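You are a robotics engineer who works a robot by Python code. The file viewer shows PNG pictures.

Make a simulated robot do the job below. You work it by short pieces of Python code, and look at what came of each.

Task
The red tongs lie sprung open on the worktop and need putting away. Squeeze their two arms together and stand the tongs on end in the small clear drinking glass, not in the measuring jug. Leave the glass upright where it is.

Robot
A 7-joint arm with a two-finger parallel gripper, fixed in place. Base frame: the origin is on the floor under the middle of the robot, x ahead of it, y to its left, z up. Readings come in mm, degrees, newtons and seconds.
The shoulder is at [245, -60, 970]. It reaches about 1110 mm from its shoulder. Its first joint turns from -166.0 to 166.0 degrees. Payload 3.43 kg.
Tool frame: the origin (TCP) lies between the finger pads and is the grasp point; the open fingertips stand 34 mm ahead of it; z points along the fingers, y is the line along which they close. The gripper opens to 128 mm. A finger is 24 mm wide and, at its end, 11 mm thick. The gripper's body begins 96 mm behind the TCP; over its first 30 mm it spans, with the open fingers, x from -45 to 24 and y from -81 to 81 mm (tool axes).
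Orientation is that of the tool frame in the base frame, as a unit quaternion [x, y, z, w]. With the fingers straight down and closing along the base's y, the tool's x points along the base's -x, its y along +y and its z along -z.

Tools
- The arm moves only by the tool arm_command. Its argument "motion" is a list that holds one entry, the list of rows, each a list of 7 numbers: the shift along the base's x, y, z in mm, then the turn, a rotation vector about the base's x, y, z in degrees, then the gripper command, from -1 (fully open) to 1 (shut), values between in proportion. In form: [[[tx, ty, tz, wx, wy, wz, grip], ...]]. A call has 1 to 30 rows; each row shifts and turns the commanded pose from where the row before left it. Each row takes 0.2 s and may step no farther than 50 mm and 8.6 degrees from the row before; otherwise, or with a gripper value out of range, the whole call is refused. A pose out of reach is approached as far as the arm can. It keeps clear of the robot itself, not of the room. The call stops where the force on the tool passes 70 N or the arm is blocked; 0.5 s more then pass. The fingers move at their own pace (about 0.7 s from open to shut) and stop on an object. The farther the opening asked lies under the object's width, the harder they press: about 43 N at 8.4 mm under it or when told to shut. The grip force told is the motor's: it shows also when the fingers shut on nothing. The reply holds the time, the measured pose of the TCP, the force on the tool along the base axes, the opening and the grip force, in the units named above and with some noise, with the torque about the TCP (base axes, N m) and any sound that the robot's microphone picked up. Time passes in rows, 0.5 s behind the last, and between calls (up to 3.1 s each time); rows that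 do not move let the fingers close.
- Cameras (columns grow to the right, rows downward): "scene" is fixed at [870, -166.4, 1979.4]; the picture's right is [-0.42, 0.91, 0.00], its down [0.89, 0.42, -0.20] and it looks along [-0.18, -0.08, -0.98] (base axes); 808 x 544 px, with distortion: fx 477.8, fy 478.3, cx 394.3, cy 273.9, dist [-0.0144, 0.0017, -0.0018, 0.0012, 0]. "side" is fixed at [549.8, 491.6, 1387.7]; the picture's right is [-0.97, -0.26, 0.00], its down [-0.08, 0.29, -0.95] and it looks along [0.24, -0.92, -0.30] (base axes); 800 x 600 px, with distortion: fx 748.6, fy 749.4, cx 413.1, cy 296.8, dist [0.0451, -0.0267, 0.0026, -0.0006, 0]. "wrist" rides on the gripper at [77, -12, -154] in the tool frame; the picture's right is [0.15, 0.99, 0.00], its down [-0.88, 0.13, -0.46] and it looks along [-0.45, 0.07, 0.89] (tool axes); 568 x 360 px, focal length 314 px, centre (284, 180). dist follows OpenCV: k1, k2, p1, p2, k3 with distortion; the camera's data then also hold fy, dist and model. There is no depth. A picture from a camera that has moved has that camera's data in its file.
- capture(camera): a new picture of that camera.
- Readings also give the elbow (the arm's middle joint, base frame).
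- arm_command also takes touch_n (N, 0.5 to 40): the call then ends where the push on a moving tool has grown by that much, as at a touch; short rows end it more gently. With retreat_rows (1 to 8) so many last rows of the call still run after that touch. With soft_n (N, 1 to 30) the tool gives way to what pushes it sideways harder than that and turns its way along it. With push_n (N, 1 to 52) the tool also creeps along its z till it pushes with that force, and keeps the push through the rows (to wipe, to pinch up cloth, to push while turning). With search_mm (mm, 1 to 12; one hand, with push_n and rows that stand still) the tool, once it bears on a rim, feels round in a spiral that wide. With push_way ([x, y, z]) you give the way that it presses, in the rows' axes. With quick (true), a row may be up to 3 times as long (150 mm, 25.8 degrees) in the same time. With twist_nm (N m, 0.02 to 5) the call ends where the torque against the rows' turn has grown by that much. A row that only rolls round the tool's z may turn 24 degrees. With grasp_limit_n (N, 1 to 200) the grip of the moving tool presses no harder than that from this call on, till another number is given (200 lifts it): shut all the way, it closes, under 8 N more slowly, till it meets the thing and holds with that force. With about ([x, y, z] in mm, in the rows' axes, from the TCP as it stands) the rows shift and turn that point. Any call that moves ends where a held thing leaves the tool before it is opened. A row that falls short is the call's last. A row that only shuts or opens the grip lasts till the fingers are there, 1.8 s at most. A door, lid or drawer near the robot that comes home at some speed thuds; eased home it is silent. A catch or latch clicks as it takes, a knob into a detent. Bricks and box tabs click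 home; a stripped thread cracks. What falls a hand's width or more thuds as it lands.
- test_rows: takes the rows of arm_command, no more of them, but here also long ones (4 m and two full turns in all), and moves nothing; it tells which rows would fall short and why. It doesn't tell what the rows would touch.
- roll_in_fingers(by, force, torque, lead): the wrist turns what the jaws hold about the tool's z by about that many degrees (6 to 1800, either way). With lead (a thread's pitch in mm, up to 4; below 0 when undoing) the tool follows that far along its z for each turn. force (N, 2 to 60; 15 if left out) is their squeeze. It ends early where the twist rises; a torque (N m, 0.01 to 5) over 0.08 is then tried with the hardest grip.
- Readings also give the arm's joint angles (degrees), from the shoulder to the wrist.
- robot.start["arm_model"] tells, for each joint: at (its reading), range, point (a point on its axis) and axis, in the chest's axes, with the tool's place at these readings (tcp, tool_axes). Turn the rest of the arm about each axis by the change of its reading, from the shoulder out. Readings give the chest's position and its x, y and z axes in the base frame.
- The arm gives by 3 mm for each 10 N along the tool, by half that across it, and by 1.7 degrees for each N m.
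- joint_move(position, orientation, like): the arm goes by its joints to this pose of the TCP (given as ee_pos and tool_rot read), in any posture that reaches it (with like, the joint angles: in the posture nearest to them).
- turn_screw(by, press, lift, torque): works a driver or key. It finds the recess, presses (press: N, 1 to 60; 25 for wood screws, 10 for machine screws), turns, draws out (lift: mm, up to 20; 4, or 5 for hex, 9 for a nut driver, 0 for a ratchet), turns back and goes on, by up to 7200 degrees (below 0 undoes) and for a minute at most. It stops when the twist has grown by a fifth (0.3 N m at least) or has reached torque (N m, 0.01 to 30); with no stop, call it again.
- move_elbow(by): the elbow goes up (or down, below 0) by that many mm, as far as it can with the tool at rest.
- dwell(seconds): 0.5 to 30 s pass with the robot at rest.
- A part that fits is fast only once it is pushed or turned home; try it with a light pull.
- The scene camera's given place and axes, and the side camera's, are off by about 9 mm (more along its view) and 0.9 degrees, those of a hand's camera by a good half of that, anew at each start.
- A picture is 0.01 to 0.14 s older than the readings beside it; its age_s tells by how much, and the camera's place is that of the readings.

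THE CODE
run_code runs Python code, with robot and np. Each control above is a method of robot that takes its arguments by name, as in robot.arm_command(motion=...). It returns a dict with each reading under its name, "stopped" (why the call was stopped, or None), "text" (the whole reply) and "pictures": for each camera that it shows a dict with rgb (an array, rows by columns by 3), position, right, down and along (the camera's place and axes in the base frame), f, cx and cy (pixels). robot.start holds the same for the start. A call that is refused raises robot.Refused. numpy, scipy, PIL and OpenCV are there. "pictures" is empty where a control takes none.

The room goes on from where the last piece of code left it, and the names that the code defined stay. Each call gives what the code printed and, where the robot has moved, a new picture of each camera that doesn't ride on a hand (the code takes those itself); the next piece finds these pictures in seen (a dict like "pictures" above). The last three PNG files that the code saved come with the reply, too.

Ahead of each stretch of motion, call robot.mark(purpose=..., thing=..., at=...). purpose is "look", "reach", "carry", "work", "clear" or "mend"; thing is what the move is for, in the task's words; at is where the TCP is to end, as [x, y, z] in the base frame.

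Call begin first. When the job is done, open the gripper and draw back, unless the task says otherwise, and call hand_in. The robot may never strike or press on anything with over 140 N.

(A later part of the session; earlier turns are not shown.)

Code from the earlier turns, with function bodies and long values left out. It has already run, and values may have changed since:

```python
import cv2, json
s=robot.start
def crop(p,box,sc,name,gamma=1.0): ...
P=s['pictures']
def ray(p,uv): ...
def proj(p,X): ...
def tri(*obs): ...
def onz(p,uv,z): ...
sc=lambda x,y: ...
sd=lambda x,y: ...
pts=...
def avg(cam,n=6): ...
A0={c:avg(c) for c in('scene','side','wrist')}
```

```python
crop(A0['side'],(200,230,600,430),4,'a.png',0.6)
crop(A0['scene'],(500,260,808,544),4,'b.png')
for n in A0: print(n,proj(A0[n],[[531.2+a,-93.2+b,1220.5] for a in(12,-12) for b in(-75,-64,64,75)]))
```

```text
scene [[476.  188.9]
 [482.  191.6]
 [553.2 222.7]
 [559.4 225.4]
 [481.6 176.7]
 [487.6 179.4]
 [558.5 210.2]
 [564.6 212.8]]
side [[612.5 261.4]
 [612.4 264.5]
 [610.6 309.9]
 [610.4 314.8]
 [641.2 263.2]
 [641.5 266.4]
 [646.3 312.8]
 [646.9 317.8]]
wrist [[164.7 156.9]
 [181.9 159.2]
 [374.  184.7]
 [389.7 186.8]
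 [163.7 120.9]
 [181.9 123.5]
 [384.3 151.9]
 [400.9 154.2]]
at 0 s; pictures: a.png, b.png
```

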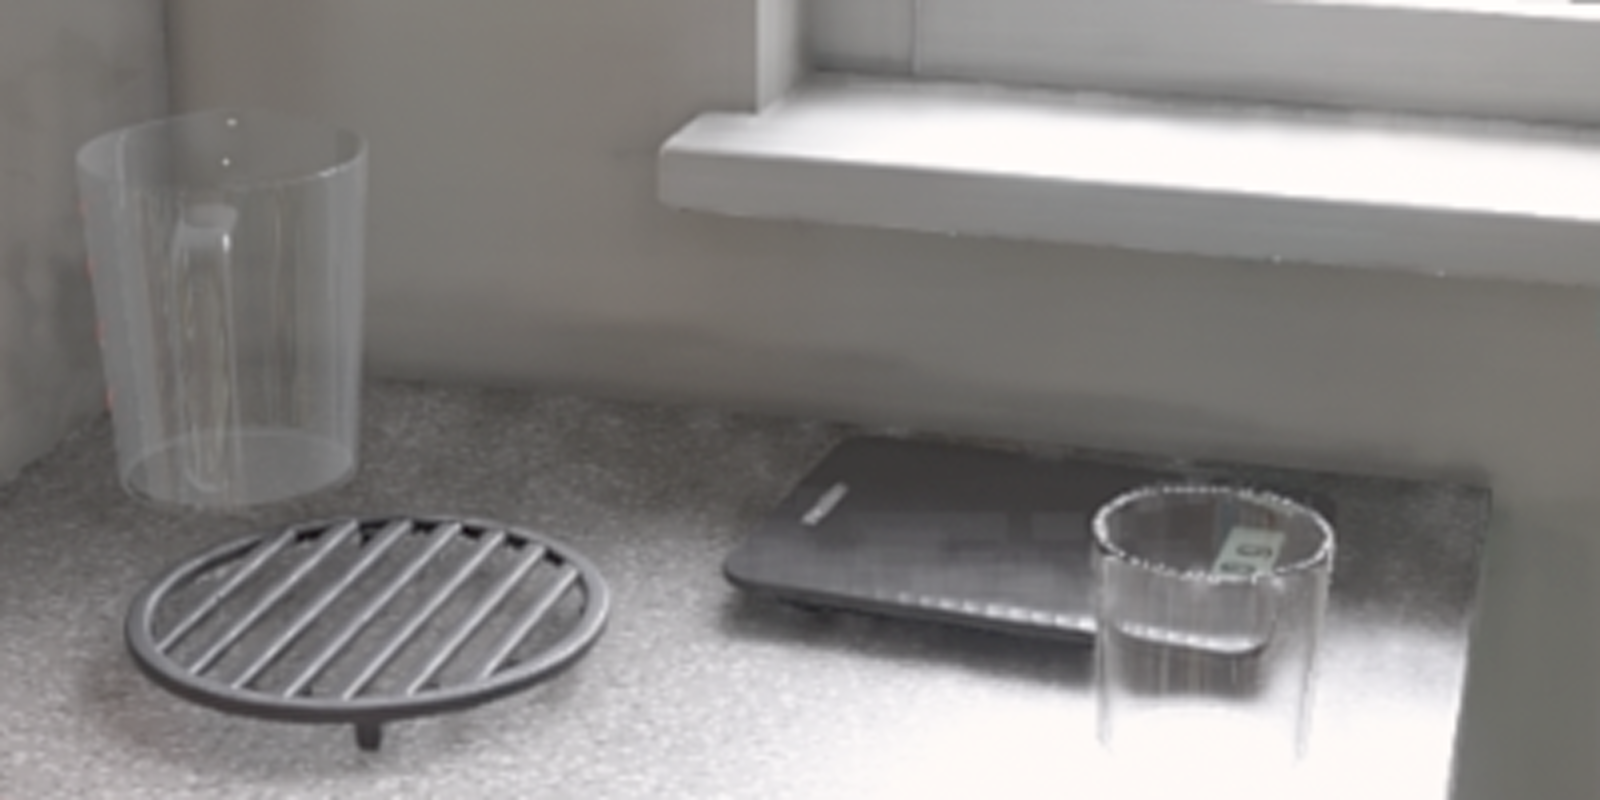

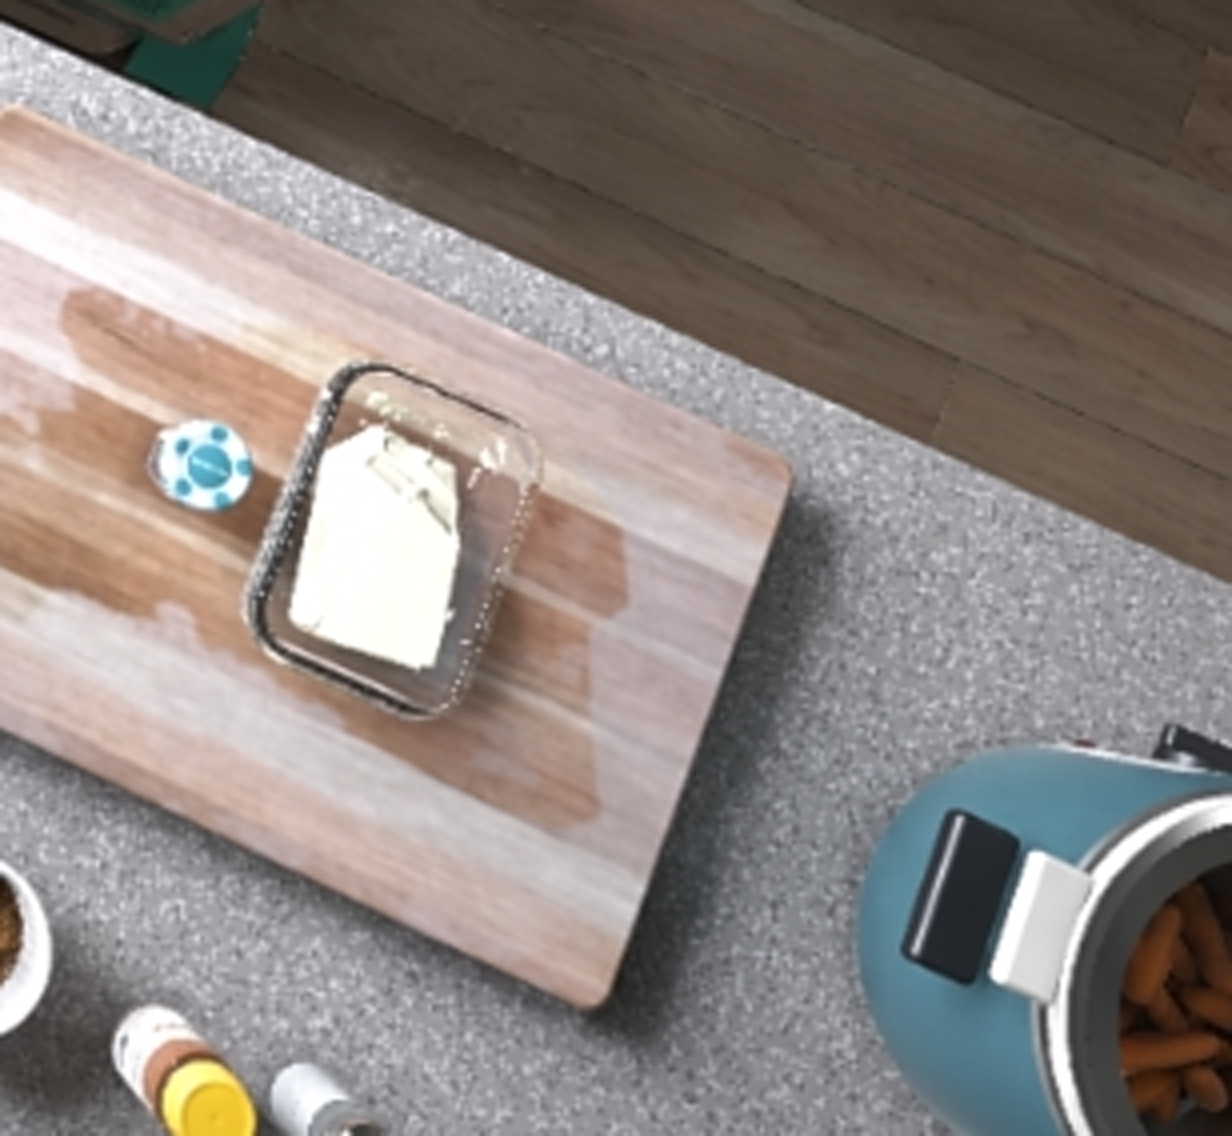

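```python
from scipy.optimize import least_squares
from scipy.spatial.transform import Rotation as Rot
def C(x0,y0,s): return lambda x,y:(x0+(x+.5)/s-.5,y0+(y+.5)/s-.5)
def corr(p,e):
    q=dict(p);R=np.array([p['right'],p['down'],p['along']],float).T
    U,_,Vt=np.linalg.svd(R);R=U@Vt
    q['position']=np.array(p['position'])+R@e[:3]
    R2=R@Rot.from_rotvec(np.radians(e[3:])).as_matrix()
    q['right'],q['down'],q['along']=R2.T
    return q
views={'sc':('scene',A0['scene']),'sd':('side',A0['side']),'w0':('wrist',A0['wrist'])}
obs=[] # view, name, uv, sigma
known={}
for k,(a,b) in pts.items():
    obs+= [('sc',k,sc(*a),.6),('sd',k,sd(*b),.6)]
s1=C(320,220,6);d1=C(100,400,3);w1=C(0,0,3);s2=C(70,120,4);d2=C(200,230,4);s3=C(500,260,4);sf=C(470,100,7);df=C(560,0,3)
def add(name,sig=.6,**kw):
    for v,uv in kw.items(): obs.append((v,name,uv,sig))
add('sp1end',sc=s1(802,324),sd=d1(1126,503),w0=w1(758,428))
add('sp1neck',sc=s1(686,542),sd=d1(863,415),w0=w1(731,580))
add('sp1tip',sc=s1(631,647),sd=d1(737,402),w0=w1(720,640))
add('sp2end',sc=s1(935,365),w0=w1(850,428))
add('sp2neck',sc=s1(797,722),sd=d1(673,497),w0=w1(828,657))
add('sp2tip',sc=s1(728,903),sd=d1(467,482),w0=w1(815,742))
add('tabR',sc=s1(405,119),sd=d1(1217,238),w0=w1(452,373))
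add('tabL',sc=s1(334,97),w0=w1(400,373))
add('creamer',sc=s1(1394,940),w0=w1(1187,733))
add('stripe1',1,sc=s1(838,968),sd=d1(392,521))
add('stripe2',1,sc=s1(1012,563),w0=w1(925,557))
add('stain1',1,sc=s3(626,606),w0=w1(1556,694))
add('stain2',1,sc=s1(1168,718),w0=w1(1040,606))
add('logo',sc=s2(614,569),sd=d2(825,504))
add('sillT',1,sc=s2(277,618),sd=d2(660,150))
add('sillB',1,sc=s2(303,630),sd=d2(661,203))
add('corner',1,sc=s2(632,85),sd=d2(1493,486))
add('trivet',1,sc=s2(717,909),sd=d2(368,612))
add('rim',.7,sc=C(285,180,11)(390,360),sd=C(450,335,9)(481,254))
T0=np.array([531.2,-93.2,1254.5])
def addk(name,X,sig=.7,**kw):
    known[name]=np.array(X,float);add(name,sig,**kw)
addk('f1',T0+[12,-64,-34],sc=sf(113,560),w0=w1(559,470))
addk('f2',T0+[12,64,-34],sc=sf(627,790),w0=w1(1134,540))
addk('f3',T0+[-12,64,-34],sc=sf(661,700),w0=w1(1163,443))
addk('f4',T0+[-12,-64,-34],w0=w1(559,362))
addk('f5',T0+[12,73,-34],sd=df(122,954))
addk('f6',T0+[-12,73,-34],sd=df(231,963))
ci={'scene':0,'side':1,'wrist':2}
extra=[]
def BA(verbose=True):
    names=sorted({o[1] for o in obs}-set(known))
    X0=[tri(*[(views[o[0]][1],o[2]) for o in obs if o[1]==n])[0] for n in names]
    def un(x):
        E=x[:18].reshape(3,6);X=dict(zip(names,x[18:].reshape(-1,3)));X.update(known)
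        V={v:corr(p,E[ci[c]]) for v,(c,p) in views.items()}
        return E,X,V
    def res(x):
        E,X,V=un(x);r=[]
        for v in V:
            oo=[o for o in obs if o[0]==v]
            if not oo: continue
            r+=list(((proj(V[v],[X[o[1]] for o in oo])-np.array([o[2] for o in oo]))/np.array([o[3] for o in oo])[:,None]).ravel())
        sg=np.array([5,5,8,.55,.55,.55])
        r+=list(E[0]/sg)+list(E[1]/sg)+list(E[2]/sg/.55)
        for f in extra: r+=list(f(X,V))
        return np.array(r)
    sol=least_squares(res,np.r_[np.zeros(18),np.ravel(X0)],loss='soft_l1',f_scale=2.5)
    E,X,V=un(sol.x)
    cov=np.linalg.inv(sol.jac.T@sol.jac);sdv=np.sqrt(np.diag(cov))[18:].reshape(-1,3)
    if verbose:
        print(np.round(E,2).tolist(),sol.cost)
        for n,s_ in zip(names,sdv): print(n,X[n],s_,[(o[0],np.round(proj(V[o[0]],X[n])[0]-o[2],1).tolist()) for o in obs if o[1]==n])
        for n in known: print(n,[(o[0],np.round(proj(V[o[0]],X[n])[0]-o[2],1).tolist()) for o in obs if o[1]==n])
    return E,X,V
E,X,V=BA()
```

```text
[[-1.28, 1.2, 17.31, -1.03, -0.09, -0.01], [2.79, -2.08, 1.18, 0.03, 0.45, -0.09], [-1.81, 2.45, -1.1, -0.04, -0.17, 0.3]] 13.759969734859249
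corner [ 578. -739.  918.] [3.  6.4 6. ] [('sc', [-0.0, 0.0]), ('sd', [0.0, -0.0])]
creamer [763.9 128.9 986.1] [2.1 2.  3.4] [('sc', [-0.1, -0.0]), ('w0', [0.1, 0.0])]
gripfar_end_top [1079.9 -283.9  940.7] [4.1 2.8 4.1] [('sc', [-0.0, -0.1]), ('sd', [-0.1, -0.0])]
gripfar_start_top [ 939.6 -261.4  941.4] [3.2 2.4 3.6] [('sc', [-0.0, -0.3]), ('sd', [-0.2, 0.0])]
gripnear_end_top [1081.4 -235.5  941.2] [4.1 2.6 4. ] [('sc', [0.0, 0.1]), ('sd', [0.0, 0.0])]
gripnear_start_top [ 941.2 -245.7  941.9] [3.1 2.4 3.6] [('sc', [-0.0, -0.3]), ('sd', [-0.2, 0.0])]
hingetop [ 921.9 -253.4  947.4] [3.  2.3 3.5] [('sc', [0.0, 0.3]), ('sd', [0.2, -0.0])]
logo [ 837.1 -601.   936.2] [3.3 4.6 5. ] [('sc', [0.0, -0.0]), ('sd', [-0.0, 0.0])]
neckfar [1123.  -291.8  932.1] [4.5 2.9 4.4] [('sc', [-0.0, -0.4]), ('sd', [-0.2, -0.0])]
necknear [1126.7 -233.2  934.1] [4.4 2.7 4.2] [('sc', [0.0, 0.1]), ('sd', [0.1, 0.0])]
rim [ 660.2 -438.7 1007.3] [2.  3.1 3.4] [('sc', [0.0, -0.2]), ('sd', [-0.1, 0.0])]
ring [ 908.3 -252.5  933.4] [3.  2.4 3.6] [('sc', [0.0, 0.1]), ('sd', [0.1, -0.0])]
sillB [ 933.1 -687.  1031.4] [4.1 5.7 5.3] [('sc', [0.0, -0.2]), ('sd', [-0.2, 0.0])]
sillT [ 932.8 -688.1 1054.8] [4.1 5.7 5.1] [('sc', [-0.0, 0.3]), ('sd', [0.3, -0.0])]
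sp1end [ 642.2 -131.7  917. ] [1.4 1.4 2.9] [('sc', [0.0, 0.2]), ('sd', [-0.1, -0.1]), ('w0', [0.0, -0.3])]
sp1neck [ 733.7 -138.   929.3] [1.8 1.6 3. ] [('sc', [0.3, -0.7]), ('sd', [-0.5, -0.0]), ('w0', [-0.1, -0.2])]
sp1tip [ 778.8 -140.5  925. ] [2.1 1.7 3.1] [('sc', [-0.4, 0.4]), ('sd', [0.1, -0.1]), ('w0', [0.4, -0.3])]
sp2end [635.2 -81.3 918.2] [1.7 1.4 4.2] [('sc', [0.0, 0.0]), ('w0', [-0.0, -0.0])]
sp2neck [777.1 -75.5 934.4] [2.  1.6 2.9] [('sc', [0.3, -0.2]), ('sd', [0.0, 0.2]), ('w0', [-0.4, 0.4])]
sp2tip [846.4 -73.  929.1] [2.5 1.8 3.1] [('sc', [-0.7, 0.1]), ('sd', [0.2, 0.1]), ('w0', [0.7, 0.3])]
stain1 [734.1 363.5 945. ] [2.7 4.3 5.3] [('sc', [0.0, -0.0]), ('w0', [-0.0, 0.0])]
stain2 [721.   42.4 938.3] [2.4 2.2 5. ] [('sc', [0.1, 0.0]), ('w0', [-0.1, -0.0])]
stripe1 [849.5 -30.  946.1] [2.6 2.3 3.2] [('sc', [-0.0, -0.3]), ('sd', [-0.1, 0.0])]
stripe2 [695.  -30.5 945.1] [2.3 1.9 5. ] [('sc', [-0.0, -0.0]), ('w0', [0.0, 0.0])]
tabL [ 638.  -325.3  918.3] [1.9 2.3 4.4] [('sc', [0.3, 0.4]), ('w0', [-0.2, -0.1])]
tabR [ 634.4 -297.5  918.8] [1.6 2.1 3.4] [('sc', [0.2, 0.3]), ('sd', [0.2, 0.1]), ('w0', [-0.3, 0.2])]
tipfar [1177.2 -297.6  933.7] [4.9 3.1 4.6] [('sc', [0.0, 0.3]), ('sd', [0.2, 0.0])]
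tipnear [1179.2 -230.5  935.1] [4.8 2.9 4.3] [('sc', [0.0, 0.1]), ('sd', [0.1, 0.0])]
trivet [ 976.5 -463.3  932.3] [4.  4.1 4.9] [('sc', [-0.0, 0.1]), ('sd', [0.1, -0.0])]
f1 [('sc', [0.2, 0.6]), ('w0', [0.2, -0.5])]
f2 [('sc', [-0.4, -0.3]), ('w0', [-0.5, 0.7])]
f3 [('sc', [0.2, -0.4]), ('w0', [0.1, 0.1])]
f4 [('w0', [0.2, -0.2])]
f5 [('sd', [0.1, -0.1])]
f6 [('sd', [-0.0, -0.0])]
at 0 s; pictures: none, as the robot has not moved
```

```python
g1=C(285,180,11)
rp=[(390,163),(193,360),(390,557),(587,380),(250,220),(530,222),(530,500),(285,530)]
Q=np.array([onz(V['sc'],g1(*a),1007.3) for a in rp])
f=least_squares(lambda c:np.linalg.norm(Q[:,:2]-c[:2],axis=1)-c[2],[660,-439,38]);print('rim',f.x,f.fun)
Q=np.array([onz(V['sc'],g1(*a),918) for a in [(615,490),(450,655),(340,610),(570,605),(288,460),(350,360)]])
f=least_squares(lambda c:np.linalg.norm(Q[:,:2]-c[:2],axis=1)-c[2],[660,-439,38]);print('base',f.x,f.fun)
print('wall',onz(V['sc'],sc(0,752),916),onz(V['sc'],sc(400,957),916),onz(V['sd'],sd(0,378),916),onz(V['sd'],sd(530,5),916))
am=s['arm_model'];CP=np.array(s['chest position']);CA=np.array(s['chest axes']).T
def FK(q,pts_=False):
    R=np.eye(3);t=np.zeros(3);ps=[]
    for i in range(7):
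        a=np.array(am['axis'][i]);a/=np.linalg.norm(a);p=np.array(am['point'][i])
        ps.append(CP+CA@(R@p+t))
        Ri=Rot.from_rotvec(a*np.radians(q[i]-am['at'][i])).as_matrix()
        t=t+R@(p-Ri@p);R=R@Ri
    pos=CP+CA@(R@np.array(am['tcp'])+t);Rt=CA@R@np.array(am['tool_axes']).T
    return (pos,Rt,np.array(ps)) if pts_ else (pos,Rt)
print(FK(am['at'],True))
rg=np.array(am['range'])
def IK(pos,R,q0,w=0.02):
    def r(q):
        p,Rt=FK(q)
        return np.r_[p-pos,10*np.degrees(Rot.from_matrix(Rt@R.as_matrix().T).as_rotvec()),w*(q-q0)]
    so=least_squares(r,np.clip(q0,rg[:,0]+.1,rg[:,1]-.1),bounds=(rg[:,0],rg[:,1]))
    return so.x,np.linalg.norm(so.fun[:6])
Rd=Rot.from_quat([0,1,0,0])
rz=lambda a:Rot.from_euler('z',a,degrees=True);ry=lambda a:Rot.from_euler('y',a,degrees=True)
for th in(35,45,52):
    Rg=rz(-2.4)*ry(-th)*Rd
    qg,e=IK(np.array([1015,-257,951.]),Rg,np.array(am['at']));print('th',th,qg,round(e,1))
    for yaw in(-90,-60,-30,0,20,40,60,80,100,120,150):
        Rp=rz(yaw)*ry(90-th)*Rd
        out=[]
        q=qg
        for z in(1190,1080):
            q,e=IK(np.array([660,-439,z])+rz(yaw).apply([18,0,0]),Rp,q);out+=[q,round(e,1)]
        print('  ',yaw,*out)
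```

```text
rim [ 660.6 -438.7   38.2] [ 0.7 -1.   0.3 -0.5  0.6 -0.6  0.5 -0. ]
base [ 660.6 -440.    34.6] [-0.7  0.6 -0.7  0.6 -0.2  0.5]
wall [1193.1 -351.9  916. ] [1193.3 -195.8  916. ] [1195.8 -217.2  916. ] [1198.  -452.4  916. ]
(array([ 513.4,  -92.1, 1261.1]), array([[-1.,  0.,  0.],
       [ 0.,  1.,  0.],
       [-0.,  0., -1.]]), array([[ 245.3,  -59.5,  820. ],
       [ 245.2,  -59.5,  970. ],
       [ 196.1,  -54. , 1097.5],
       [ 119.7,  -45.7, 1409.8],
       [ 425.5,  -82.5, 1499. ],
       [ 510.2,  -92.1, 1512. ],
       [ 511.1,  -92.1, 1442. ]]))
th 35 [18.8 33.6  0.8 87.1 -9.5 25.1 -9.2] 0.0
   -90 [ 86.6  55.4  81.5  60.4   0.  115.   83.4] 35.5 [ 85.7  58.9  71.8  63.5  -7.  112.1  80.6] 0.0
   -60 [ 80.1  45.1  63.9  75.3  -0.  115.   50.9] 153.8 [ 70.4  45.5  43.3  72.7  -0.  115.   36.7] 90.6
   -30 [  9.5  40.6 -53.9  77.2  -0.  115.  -39.9] 168.8 [ 20.3  42.6 -33.7  74.1  -0.  115.  -27.3] 101.9
   0 [ -1.5  54.8 -80.7  63.3  -0.  115.  -79.8] 57.1 [  2.8  56.  -65.8  62.2   0.  115.  -67.4] 5.8
   20 [  1.2  44.9 -65.1  56.7 -35.9 115.  -47.2] 0.0 [ -4.   50.8 -70.1  69.8 -39.7 101.5 -41.4] 0.0
   40 [  3.   38.  -55.1  60.6 -81.3 115.  -11. ] 0.0 [  7.7  43.9 -45.   61.6 -84.  115.    0.8] 43.8
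   60 [ -30.4   55.3 -107.7   89.1  -28.    66.6  -96.9] 0.0 [ -31.9   61.7 -102.5  100.   -26.    56.6  -92.8] 0.0
   80 [ -42.3   49.7 -110.2  102.4  -16.6   48.1 -118.6] 0.0 [ -41.7   54.9 -103.   113.1  -15.3   37.  -113.1] 0.0
   100 [ -48.2   47.  -119.7  112.2  -26.4   30.5 -132.6] 0.0 [ -45.8   52.6 -111.6  123.5  -24.6   17.5 -129.4] 0.0
   120 [ -46.1   44.2 -128.6  118.   -44.8   16.4 -149.2] 0.0 [ -42.3   49.1 -119.7  130.2  -42.4    2.3 -151.3] 0.0
   150 [ -22.5   39.7 -127.8  113.5  -84.     5.9 -172. ] 19.3 [ -19.5   50.6 -122.3  121.3  -84.    -3.5 -172. ] 71.2
th 45 [ 19.7  31.7   0.4  95.  -11.9   9.4 -10.3] 0.0
   -90 [ 83.5  46.6  68.6  58.8   0.  115.   73.1] 24.8 [ 83.7  49.3  60.9  66.4  -5.6 107.6  70.4] 0.0
   -60 [ 71.3  36.2  44.3  70.4  -0.  115.   35.7] 115.8 [ 63.2  41.1  30.7  67.   -0.  115.   28.4] 46.6
   -30 [ 19.5  33.7 -34.4  71.6  -0.  115.  -26.3] 125.3 [ 26.8  39.6 -22.9  68.   -0.  115.  -20.6] 54.4
   0 [  2.   45.6 -66.9  61.2  -0.  115.  -68.3] 42.7 [  4.3  49.5 -58.1  63.8   6.1 111.3 -66.6] 0.0
   20 [  7.3  37.9 -50.9  56.7 -36.6 115.  -39.3] 0.0 [  0.3  43.4 -61.2  70.5 -44.1  99.5 -32.8] 0.0
   40 [  5.1  34.4 -52.7  60.7 -75.3 108.9 -17.8] 0.0 [-13.2  56.4 -97.6  77.8 -73.2  73.  -39.9] 0.0
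   60 [ -26.8   47.8 -104.7   84.2  -41.5   70.6  -85.7] 0.0 [ -28.6   56.2 -103.1   97.   -38.9   58.4  -85.8] 0.0
   80 [ -37.2   46.1 -111.8   96.7  -33.1   54.4 -110.6] 0.0 [ -37.2   52.8 -106.9  108.9  -30.7   42.1 -109.2] 0.0
   100 [ -41.9   44.3 -120.2  105.2  -40.1   39.4 -127.6] 0.0 [ -40.4   50.9 -114.1  117.7  -37.4   26.3 -128.3] 0.0
   120 [ -40.1   41.5 -126.5  110.   -53.8   27.4 -144.8] 0.0 [ -37.3   47.7 -119.7  123.3  -50.6   14.2 -149.5] 0.0
   150 [ -28.3   30.9 -122.4  108.9  -73.3   20.3 -171.3] 0.0 [ -17.3   46.8 -119.6  116.4  -84.     7.4 -172. ] 42.9
th 52 [ 20.4  31.3   0.2  99.7 -13.9  -1.6 -11.7] 0.0
   -90 [ 79.6  41.4  58.8  57.    0.1 115.   66.7] 12.3 [ 81.4  42.9  53.3  69.   -4.2 103.7  63.9] 0.0
   -60 [ 65.2  33.1  33.6  66.4  -0.  115.   29.4] 84.9 [ 58.9  39.6  23.8  62.5  -0.  115.   24.7] 13.9
   -30 [ 25.1  31.6 -25.3  67.2  -0.  115.  -21.3] 91.9 [ 30.3  38.6 -17.5  63.3  -0.  115.  -17.7] 19.8
   0 [  6.3  40.4 -56.7  59.   -0.1 115.  -61.5] 27.2 [  6.7  43.  -50.1  66.8   4.7 106.8 -59.6] 0.0
   20 [ 13.8  33.6 -39.   57.  -38.8 114.6 -32.4] 0.0 [  4.9  38.9 -54.3  70.8 -50.4  97.7 -24.5] 0.0
   40 [  2.5  32.7 -58.3  62.9 -66.6 101.4 -29.4] 0.0 [-12.5  49.4 -90.5  79.3 -66.7  74.5 -42.6] 0.0
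   60 [-22.9  41.9 -99.8  80.3 -50.9  73.5 -76.6] 0.0 [ -25.6   52.1 -102.2   94.5  -47.6   59.4  -80.4] 0.0
   80 [ -32.7   42.5 -110.4   92.   -44.5   58.3 -103.2] 0.0 [ -33.2   50.8 -107.9  105.3  -41.4   45.2 -105.2] 0.0
   100 [ -36.6   41.7 -118.4   99.6  -49.9   44.9 -122.3] 0.0 [ -35.6   49.4 -114.3  113.2  -46.4   31.8 -125.8] 0.0
   120 [ -35.1   39.1 -123.2  103.7  -60.3   34.4 -140.3] 0.0 [ -33.    46.4 -118.4  117.9  -56.5   21.7 -146.9] 0.0
   150 [ -25.1   29.4 -117.6  102.7  -74.5   28.2 -166.3] 0.0 [ -15.5   44.8 -117.2  113.5  -84.    14.3 -172. ] 21.1
at 0 s; pictures: none, as the robot has not moved
```

```python
Rfix=Rot.from_rotvec([0,0.0136,0]).as_matrix()
CP=Rfix@np.array(s['chest position']);CA=Rfix@np.array(s['chest axes']).T
print(FK(am['at'])[0])
def longrows(p,R,wps,g=0):
    rows=[]
    for p2,R2 in wps:
        p2=np.array(p2,float)
        rows.append([*(p2-p),*np.degrees((R2*R.inv()).as_rotvec()),g]);p,R=p2,R2
    return [[list(map(float,r)) for r in rows]]
th=50
Rg=rz(-2.4)*ry(-th)*Rd
for lean in (0,12):
  for yaw in(0,20,35,50,70):
    Rp=rz(yaw)*ry(90-th-lean)*Rd
    o=rz(yaw).apply([18-140*np.sin(np.radians(lean)),0,0])
    wps=[([950,-255,1030],Rg),([1015,-257,951],Rg),([990,-257,1050],Rg),(o+[660,-439,1215],Rp),(o+[660,-439,1085],Rp),(o+[660,-439,1085]-Rp.apply([0,0,130]),Rp)]
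    t=robot.test_rows(motion=longrows(T0,Rd,wps))
    print(lean,yaw,t['text'])
print(t)
```

```text
[ 530.5  -92.1 1254. ]
0 0 would fall short: row 4, 5, 6 (row 4: joint 6 at its end (1 is at the shoulder); short by 70.0 mm and 17.0 degrees; no clear posture reaches the last pose from here; it does with the tool turned by [-23.0, 0.0, 19.0] degrees about the base axes)
0 20 would fall short: row 6 (row 6: joint 6 at its end (1 is at the shoulder); short by 11.0 mm and 0.0 degrees; no clear posture reaches the last pose from here; it does with the tool turned by [-11.0, -4.0, 10.0] degrees about the base axes)
0 35 every row is in reach
0 50 every row is in reach
0 70 every row is in reach
12 0 would fall short: row 6 (row 6: joint 6 at its end (1 is at the shoulder); short by 19.0 mm and 1.0 degrees; no clear posture reaches the last pose from here; it does with the tool turned by [-13.0, 0.0, 7.0] degrees about the base axes)
12 20 every row is in reach
12 35 every row is in reach
12 50 every row is in reach
12 70 every row is in reach
{'stopped': None, 'text': 'every row is in reach', 'every row is in reach': '', 'pictures': {}}
at 0 s; pictures: scene, side
```

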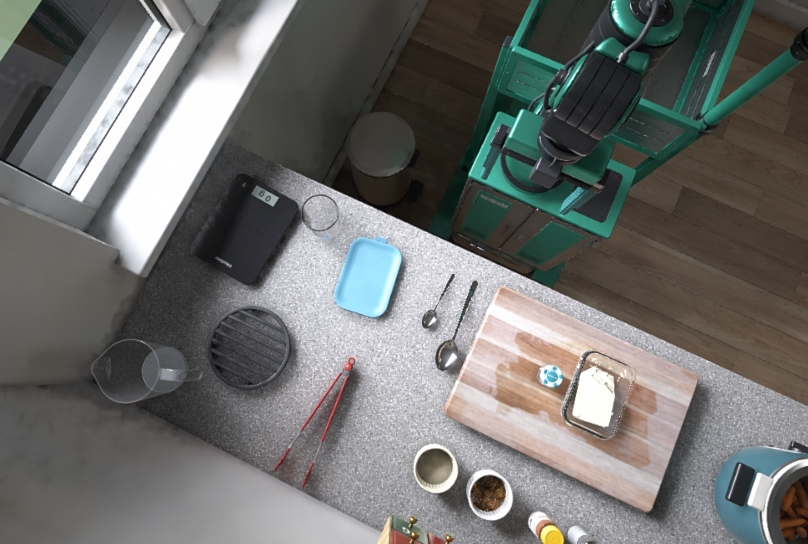

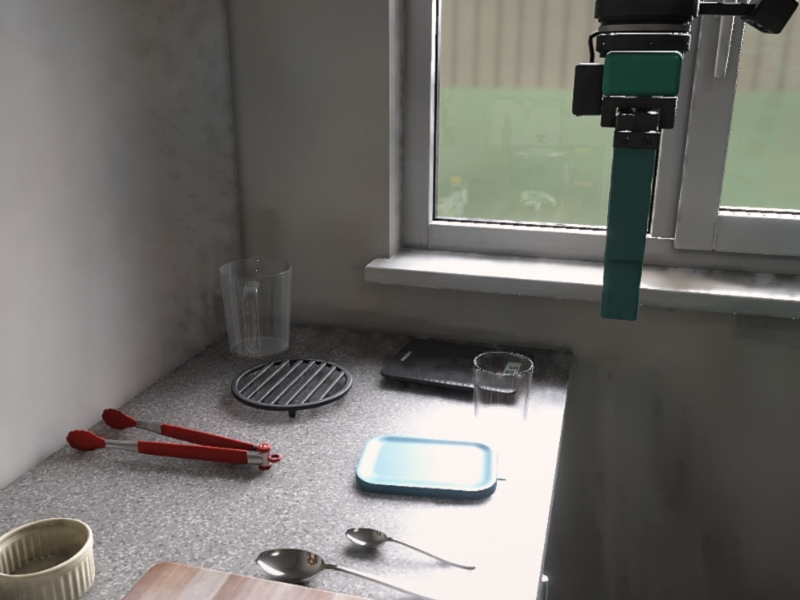

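```python
cur={'p':T0.copy(),'R':Rd,'g':-1.0}
gg=lambda mm:1-2*mm/128.
def rows_from(poses):
    p,R=cur['p'],cur['R'];rows=[]
    for p2,R2,g in poses:
        p2=np.array(p2,float)
        rows.append([float(v) for v in (*(p2-p),*np.degrees((R2*R.inv()).as_rotvec()),g)]);p,R=p2,R2
    return [rows]
ease=lambda t:t*t*(3-2*t)
def seg(p2,R2,g2,n,ctrl=(),start=None):
    p,R,g=start or (cur['p'],cur['R'],cur['g'])
    cp=[np.array(a,float) for a in (p,*ctrl,p2)];rv=(R2*R.inv()).as_rotvec();out=[]
    for i in range(1,n+1):
        u=ease(i/n);b=cp
        while len(b)>1:b=[(1-u)*a+u*c for a,c in zip(b[:-1],b[1:])]
        out.append((b[0],Rot.from_rotvec(rv*u)*R,g+(g2-g)*u))
    return out
def go(poses,**kw):
    r=robot.arm_command(motion=rows_from(poses),**kw)
    cur['p'],cur['R'],cur['g']=np.array(poses[-1][0],float),poses[-1][1],poses[-1][2]
    if r['stopped']: cur['p'],cur['R']=np.array(r['ee_pos']),Rot.from_quat(r['tool_rot'])
    print(r['text']);return r
robot.mark(purpose='reach',thing='red tongs',at=[1015,-257,951])
r1=go(seg([985,-256,1010],Rg,gg(80),18,ctrl=[[880,-245,1200]]))
A1={c:avg(c,4) for c in('scene','side','wrist')}
crop(A1['wrist'],(0,0,568,360),3,'a.png')
crop(A1['side'],(50,280,350,500),5,'b.png',.7)
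crop(A1['scene'],(250,340,390,500),6,'c.png')
```

```text
clock: 4.8
ee_pos: [982.3, -257.2, 1008.5]
tool_rot: [0.019, 0.906, -0.011, 0.423]
ft_force: [-0.2, 0.0, 0.0]
wrist_torque: [0.0, 0.03, 0.01]
finger_gap: 81.8
grip_force: 0.1
joint angles: [10.6, 22.6, -15.4, 102.8, -21.0, 4.9, -8.2]
elbow: [452.8, -111.2, 1375.9]
joints allow a turn about the tool's z of: [180.0, -170.0]
chest position: [258.3, 0.5, 966.2]
chest axes: [[0.9999, -0.0002, -0.0138], [0.0002, 1.0, 0.0], [0.0138, 0.0, 0.9999]]
at 5 s; pictures: scene, side, a.png, b.png, c.png
```

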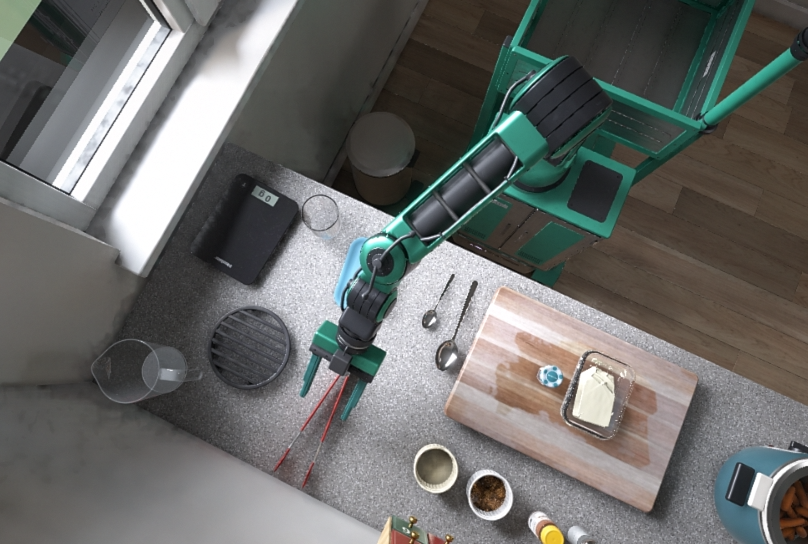

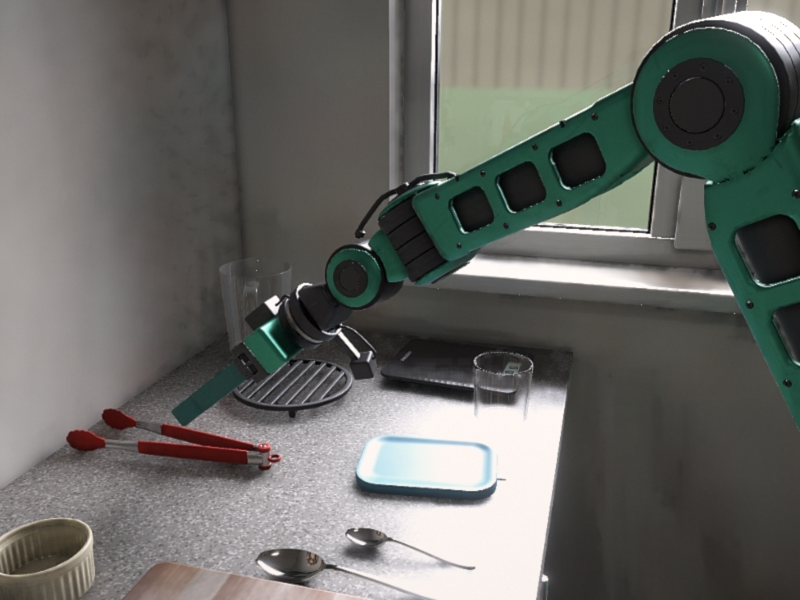

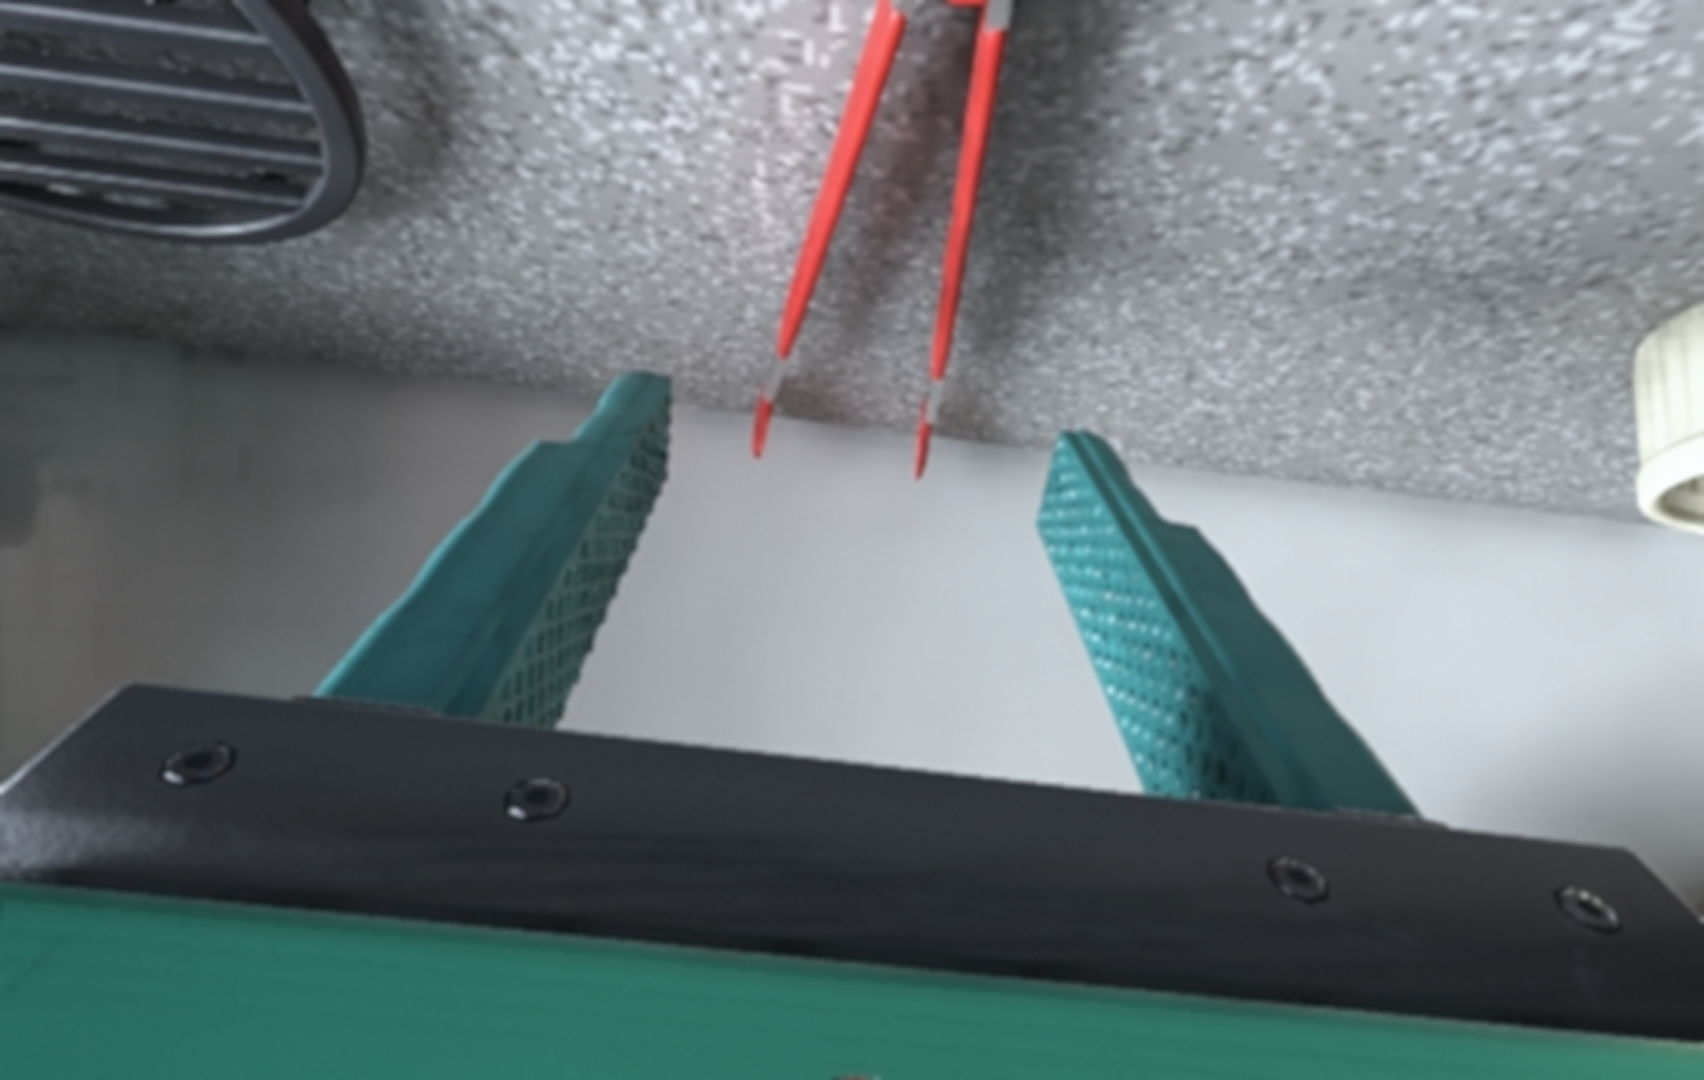

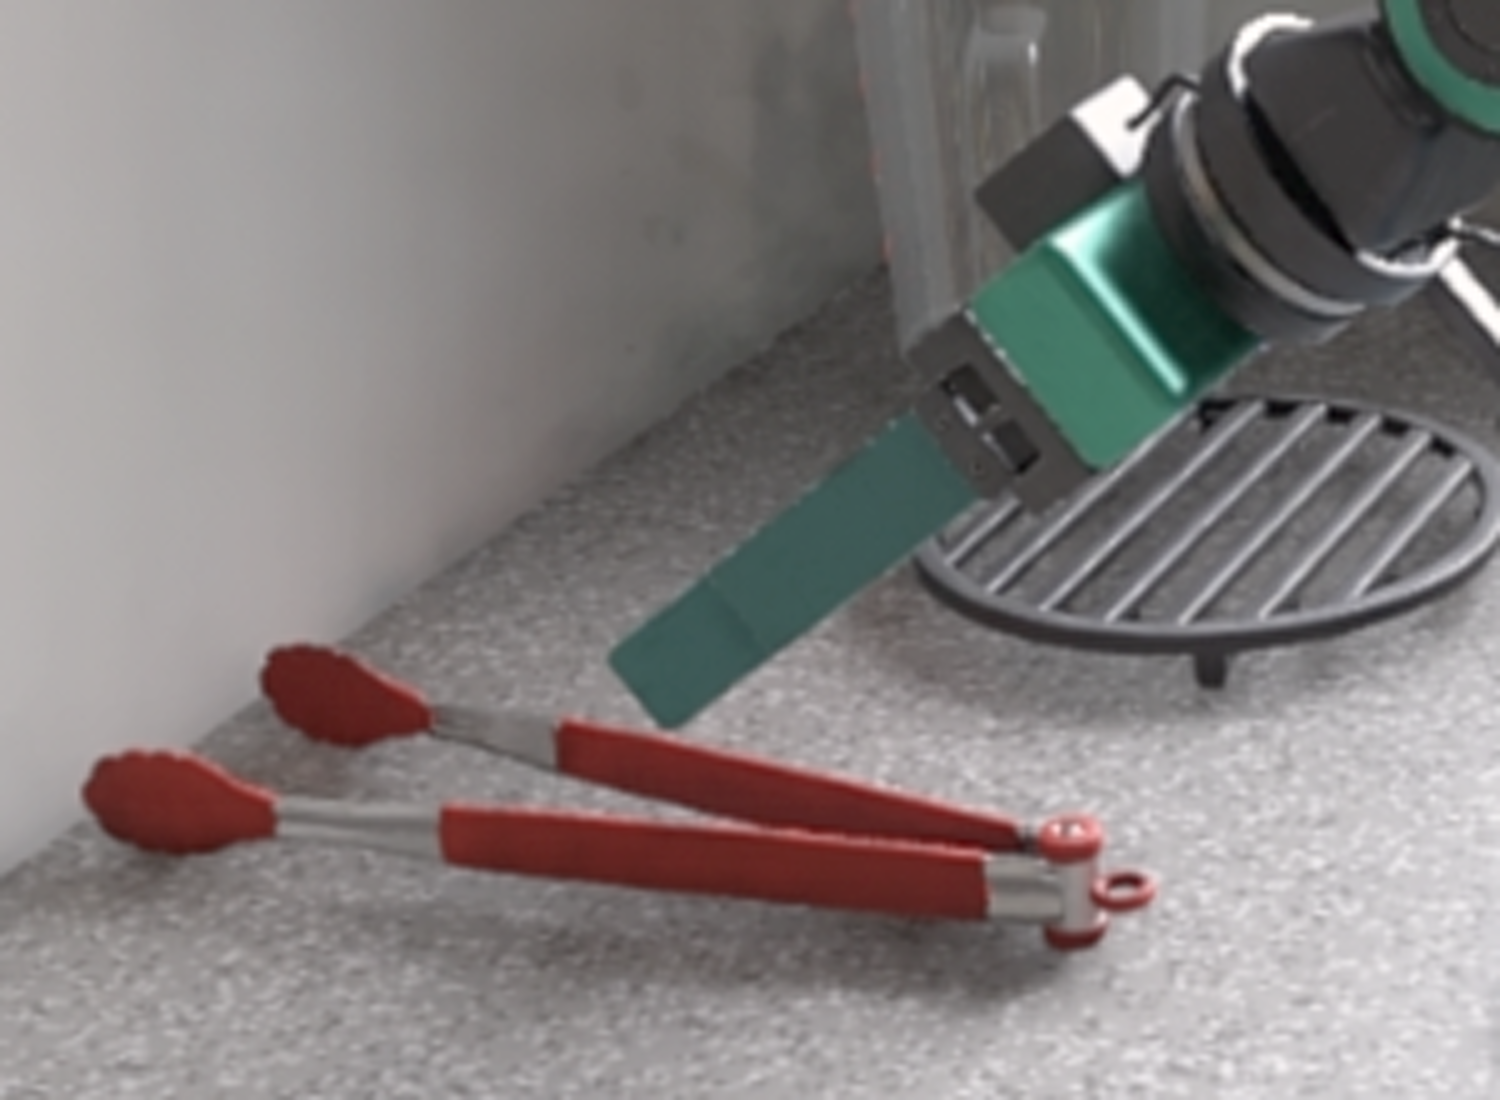

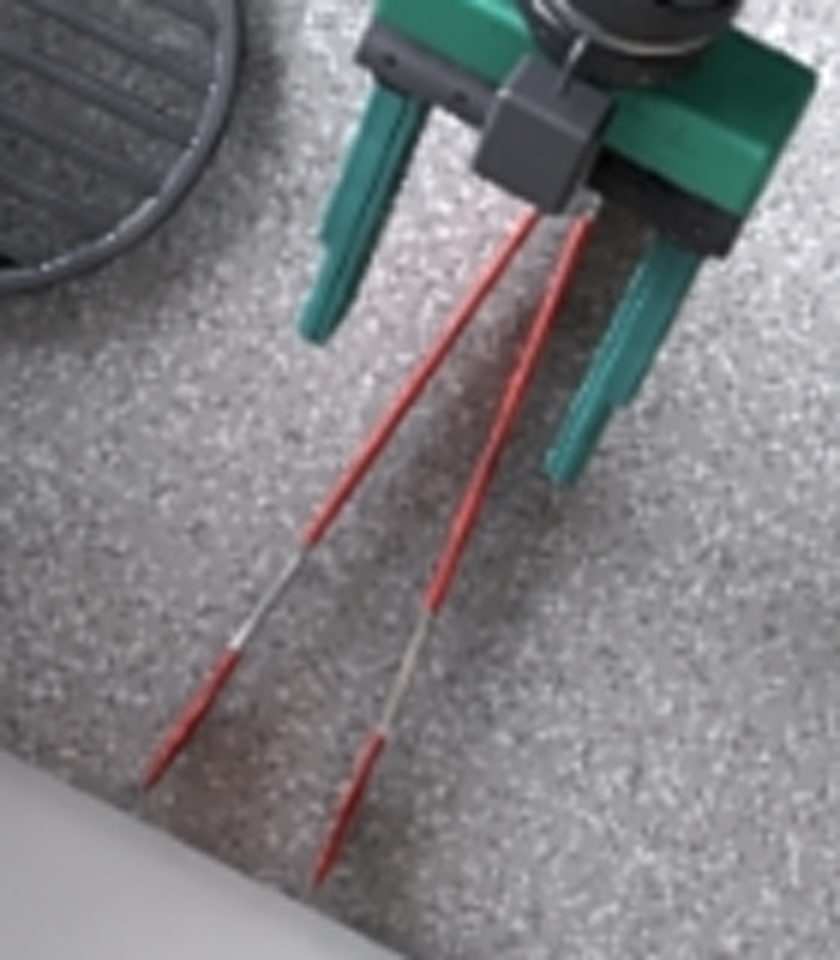

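```python
def camR(p):
    R=np.array([p['right'],p['down'],p['along']],float).T;U,_,Vt=np.linalg.svd(R);return U@Vt
Rct=Rd.as_matrix().T@camR(A0['wrist']);pct=Rd.inv().apply(A0['wrist']['position']-T0)
def tcp_from(w):
    R=camR(w)@Rct.T;return w['position']-R@pct,Rot.from_matrix(R)
T1,R1=tcp_from(A1['wrist']);print(pct,T1,R1.as_quat().round(4).tolist(),FK(r1['joint angles'])[0])
views['w1']=('wrist',A1['wrist'])
d3=C(50,280,5);h=81.8/2
tp=lambda v:T1+R1.apply(v)
addk('g1',tp([12,-h,34]),w1=w1(672,377))
addk('g2',tp([12,h,34]),w1=w1(1060,430))
addk('g3',tp([-12,h,34]),w1=w1(1036,527),sc=sc(542,475))
addk('g4',tp([-12,-h,34]),sc=sc(321,348))
addk('g5',tp([-12,h+9,34]),sd=d3(606,660))
addk('g6',tp([12,h+9,34]),sd=d3(668,735))
add('gripnear_start_top',1.5,w1=w1(993,36))
add('gripfar_start_top',1.5,w1=w1(895,19))
add('gripnear_end_top',1,w1=w1(937,379))
add('gripfar_end_top',1,w1=w1(784,357))
E,X,V=BA()
print('wall base',[onz(V['w1'],w1(*a),916) for a in [(700,408),(1000,444),(1500,505)]],onz(V['sc'],sc(0,752),916),onz(V['sd'],sd(0,378),916))
print('hinge bottom',[ (z,proj(V['sd'],X['hingetop']*[1,1,0]+[-3,7,z])[0]) for z in (914,916,918,920)],sd(1075,448))
```

```text
[  76.8  -10.6 -152.9] [ 980.7 -256.2 1009.8] [0.0196, 0.906, -0.0104, 0.4228] [ 982.9 -255.9 1008.6]
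[[-0.62, 2.0, 16.76, -1.04, -0.12, -0.21], [2.85, -4.78, -1.45, -0.33, 0.36, -0.36], [-2.69, 3.26, -0.62, 0.2, 0.02, 0.36]] 19.88201600707566
corner [ 578.8 -742.4  911.9] [1.9 4.2 4.5] [('sc', [0.0, -0.0]), ('sd', [-0.0, 0.0])]
creamer [763.4 130.1 984.7] [1.2 1.5 2.5] [('sc', [-0.2, -0.0]), ('w0', [0.2, 0.0])]
gripfar_end_top [1082.3 -282.6  934.3] [1.1 0.8 0.9] [('sc', [0.1, -0.1]), ('sd', [-0.1, 0.2]), ('w1', [-0.4, 0.4])]
gripfar_start_top [ 941.4 -260.9  936. ] [0.9 0.7 1. ] [('sc', [-0.2, -0.2]), ('sd', [-0.2, -0.1]), ('w1', [0.4, -0.4])]
gripnear_end_top [1083.9 -234.6  934.6] [1.  0.8 0.9] [('sc', [-0.3, 0.0]), ('sd', [0.1, 0.2]), ('w1', [0.2, 0.4])]
gripnear_start_top [ 942.6 -245.   936.3] [0.8 0.6 0.9] [('sc', [-0.1, -0.4]), ('sd', [-0.0, 0.2]), ('w1', [-0.0, 0.6])]
hingetop [ 923.2 -252.5  942.3] [1.  1.3 1.3] [('sc', [0.0, 0.3]), ('sd', [0.2, -0.0])]
logo [ 839.1 -603.   929.4] [1.3 2.2 2.8] [('sc', [-0.0, 0.0]), ('sd', [0.0, -0.0])]
neckfar [1125.8 -290.7  925.4] [1.3 1.4 1.4] [('sc', [-0.0, -0.4]), ('sd', [-0.2, -0.0])]
necknear [1129.2 -231.6  927.8] [1.3 1.3 1.4] [('sc', [0.0, 0.1]), ('sd', [0.0, 0.0])]
rim [ 661.  -439.5 1003.2] [1.  1.9 2.2] [('sc', [0.0, -0.2]), ('sd', [-0.1, 0.0])]
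ring [ 909.5 -251.7  928.2] [1.  1.4 1.4] [('sc', [0.0, 0.2]), ('sd', [0.1, -0.0])]
sillB [ 936.4 -689.7 1024.3] [1.8 3.2 3.4] [('sc', [0.0, -0.0]), ('sd', [-0.0, 0.0])]
sillT [ 936.  -690.7 1047.9] [1.8 3.2 3.3] [('sc', [-0.0, 0.5]), ('sd', [0.5, -0.1])]
sp1end [ 641.7 -131.1  913.7] [0.7 1.1 1.3] [('sc', [0.1, 0.1]), ('sd', [-0.2, -0.1]), ('w0', [-0.0, -0.5])]
sp1neck [ 733.7 -137.3  925.5] [0.8 1.1 1.2] [('sc', [0.2, -0.7]), ('sd', [-0.5, -0.0]), ('w0', [-0.1, -0.3])]
sp1tip [ 779.1 -139.7  920.9] [0.8 1.1 1.2] [('sc', [-0.4, 0.4]), ('sd', [0.1, -0.2]), ('w0', [0.5, -0.3])]
sp2end [634.8 -80.5 915.1] [1.1 1.1 3.2] [('sc', [0.1, 0.0]), ('w0', [-0.1, -0.0])]
sp2neck [777.3 -74.4 930.7] [0.8 1.  1.1] [('sc', [0.2, -0.1]), ('sd', [0.0, 0.1]), ('w0', [-0.3, 0.3])]
sp2tip [847.  -71.7 925. ] [0.9 1.1 1.2] [('sc', [-0.8, 0.2]), ('sd', [0.3, 0.0]), ('w0', [0.8, 0.2])]
stain1 [732.9 364.4 944.9] [1.8 3.6 4.3] [('sc', [0.0, -0.0]), ('w0', [-0.0, 0.0])]
stain2 [720.6  43.6 936.2] [1.8 1.9 4.4] [('sc', [0.1, 0.0]), ('w0', [-0.1, -0.0])]
stripe1 [849.9 -28.3 942.4] [1.4 1.8 1.9] [('sc', [-0.0, -0.2]), ('sd', [-0.1, 0.0])]
stripe2 [694.7 -29.5 942.6] [1.8 1.6 4.4] [('sc', [0.0, 0.0]), ('w0', [-0.0, -0.0])]
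tabL [ 638.1 -325.8  913.7] [1.1 1.5 3.1] [('sc', [0.2, 0.3]), ('w0', [-0.2, -0.1])]
tabR [ 634.2 -297.8  914.7] [0.8 1.4 1.8] [('sc', [0.3, 0.2]), ('sd', [0.1, 0.1]), ('w0', [-0.3, 0.2])]
tipfar [1180.4 -296.4  926.7] [1.4 1.4 1.5] [('sc', [0.0, 0.2]), ('sd', [0.1, 0.0])]
tipnear [1182.1 -228.8  928.5] [1.4 1.3 1.4] [('sc', [0.0, 0.1]), ('sd', [0.0, 0.0])]
trivet [ 978.9 -463.8  925.5] [1.7 2.6 2.7] [('sc', [-0.0, 0.1]), ('sd', [0.1, -0.0])]
f1 [('sc', [0.3, 0.3]), ('w0', [0.1, -0.4])]
f2 [('sc', [-0.4, -0.3]), ('w0', [-0.1, 0.7])]
f3 [('sc', [0.2, -0.3]), ('w0', [0.4, 0.0])]
f4 [('w0', [0.2, -0.3])]
f5 [('sd', [0.3, -0.2])]
f6 [('sd', [-0.1, 0.0])]
g1 [('w1', [0.2, -0.2])]
g2 [('w1', [-0.3, -0.4])]
g3 [('w1', [-0.9, 0.8]), ('sc', [0.1, -0.4])]
g4 [('sc', [0.5, 0.5])]
g5 [('sd', [-0.4, -0.7])]
g6 [('sd', [0.1, 0.4])]
wall base [array([1183.5, -321.6,  916. ]), array([1183.6, -196.1,  916. ]), array([1184.9,   18.4,  916. ])] [1194.5 -349.7  916. ] [1189.5 -205.5  916. ]
hinge bottom [(914, array([264.7, 468.8])), (916, array([264.6, 467.4])), (918, array([264.5, 465.9])), (920, array([264.4, 464.4]))] (264.6, 469.2)
at 5 s; pictures: none, as the robot has not moved
```

```python
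robot.mark(purpose='reach',thing='red tongs',at=[1016,-256,947])
r2=go(seg(cur['p']+[34,0,-62.3],Rg,gg(64),7))
if not r2['stopped'] and np.linalg.norm(r2['ft_force'])<3:
    robot.mark(purpose='work',thing='red tongs: squeeze their two arms together',at=[1016,-256,947])
    r3=go([(cur['p'],Rg,g) for g in (gg(50),gg(38),gg(28),gg(18),1,1,1)])
A2={c:avg(c,4) for c in('scene','side','wrist')}
print(tcp_from(A2['wrist'])[0])
crop(A2['wrist'],(0,0,568,360),3,'a.png')
crop(A2['side'],(50,340,390,500),5,'b.png',.7)
crop(A2['scene'],(250,340,390,500),6,'c.png')
```

```text
clock: 6.6
ee_pos: [1015.7, -256.3, 947.3]
tool_rot: [0.019, 0.906, -0.008, 0.423]
ft_force: [-0.2, 0.2, -0.6]
wrist_torque: [-0.01, -0.01, 0.0]
finger_gap: 64.1
grip_force: 0.0
joint angles: [10.9, 30.1, -14.3, 100.5, -20.8, -0.5, -8.0]
elbow: [502.0, -124.8, 1344.1]
joints allow a turn about the tool's z of: [190.0, -180.0]
chest position: [258.2, 0.5, 966.2]
chest axes: [[0.9999, -0.0002, -0.0138], [0.0002, 1.0, 0.0], [0.0138, 0.0, 0.9999]]
clock: 9.2
ee_pos: [1016.0, -255.9, 947.7]
tool_rot: [0.019, 0.908, -0.007, 0.419]
ft_force: [-1.2, 0.6, 1.2]
mean force: [-0.01, 0.2, 0.41]
wrist_torque: [0.04, -0.04, 0.01]
finger_gap: 11.5
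grip_force: 42.6
joint angles: [10.9, 30.1, -14.2, 100.2, -20.8, 0.1, -7.8]
elbow: [500.7, -118.7, 1345.2]
joints allow a turn about the tool's z of: [190.0, -180.0]
chest position: [258.2, 0.5, 966.3]
chest axes: [[0.9999, -0.0002, -0.0137], [0.0002, 1.0, 0.0], [0.0137, 0.0, 0.9999]]
[1016.1 -255.8  946.9]
at 9 s; pictures: scene, side, a.png, b.png, c.png
```

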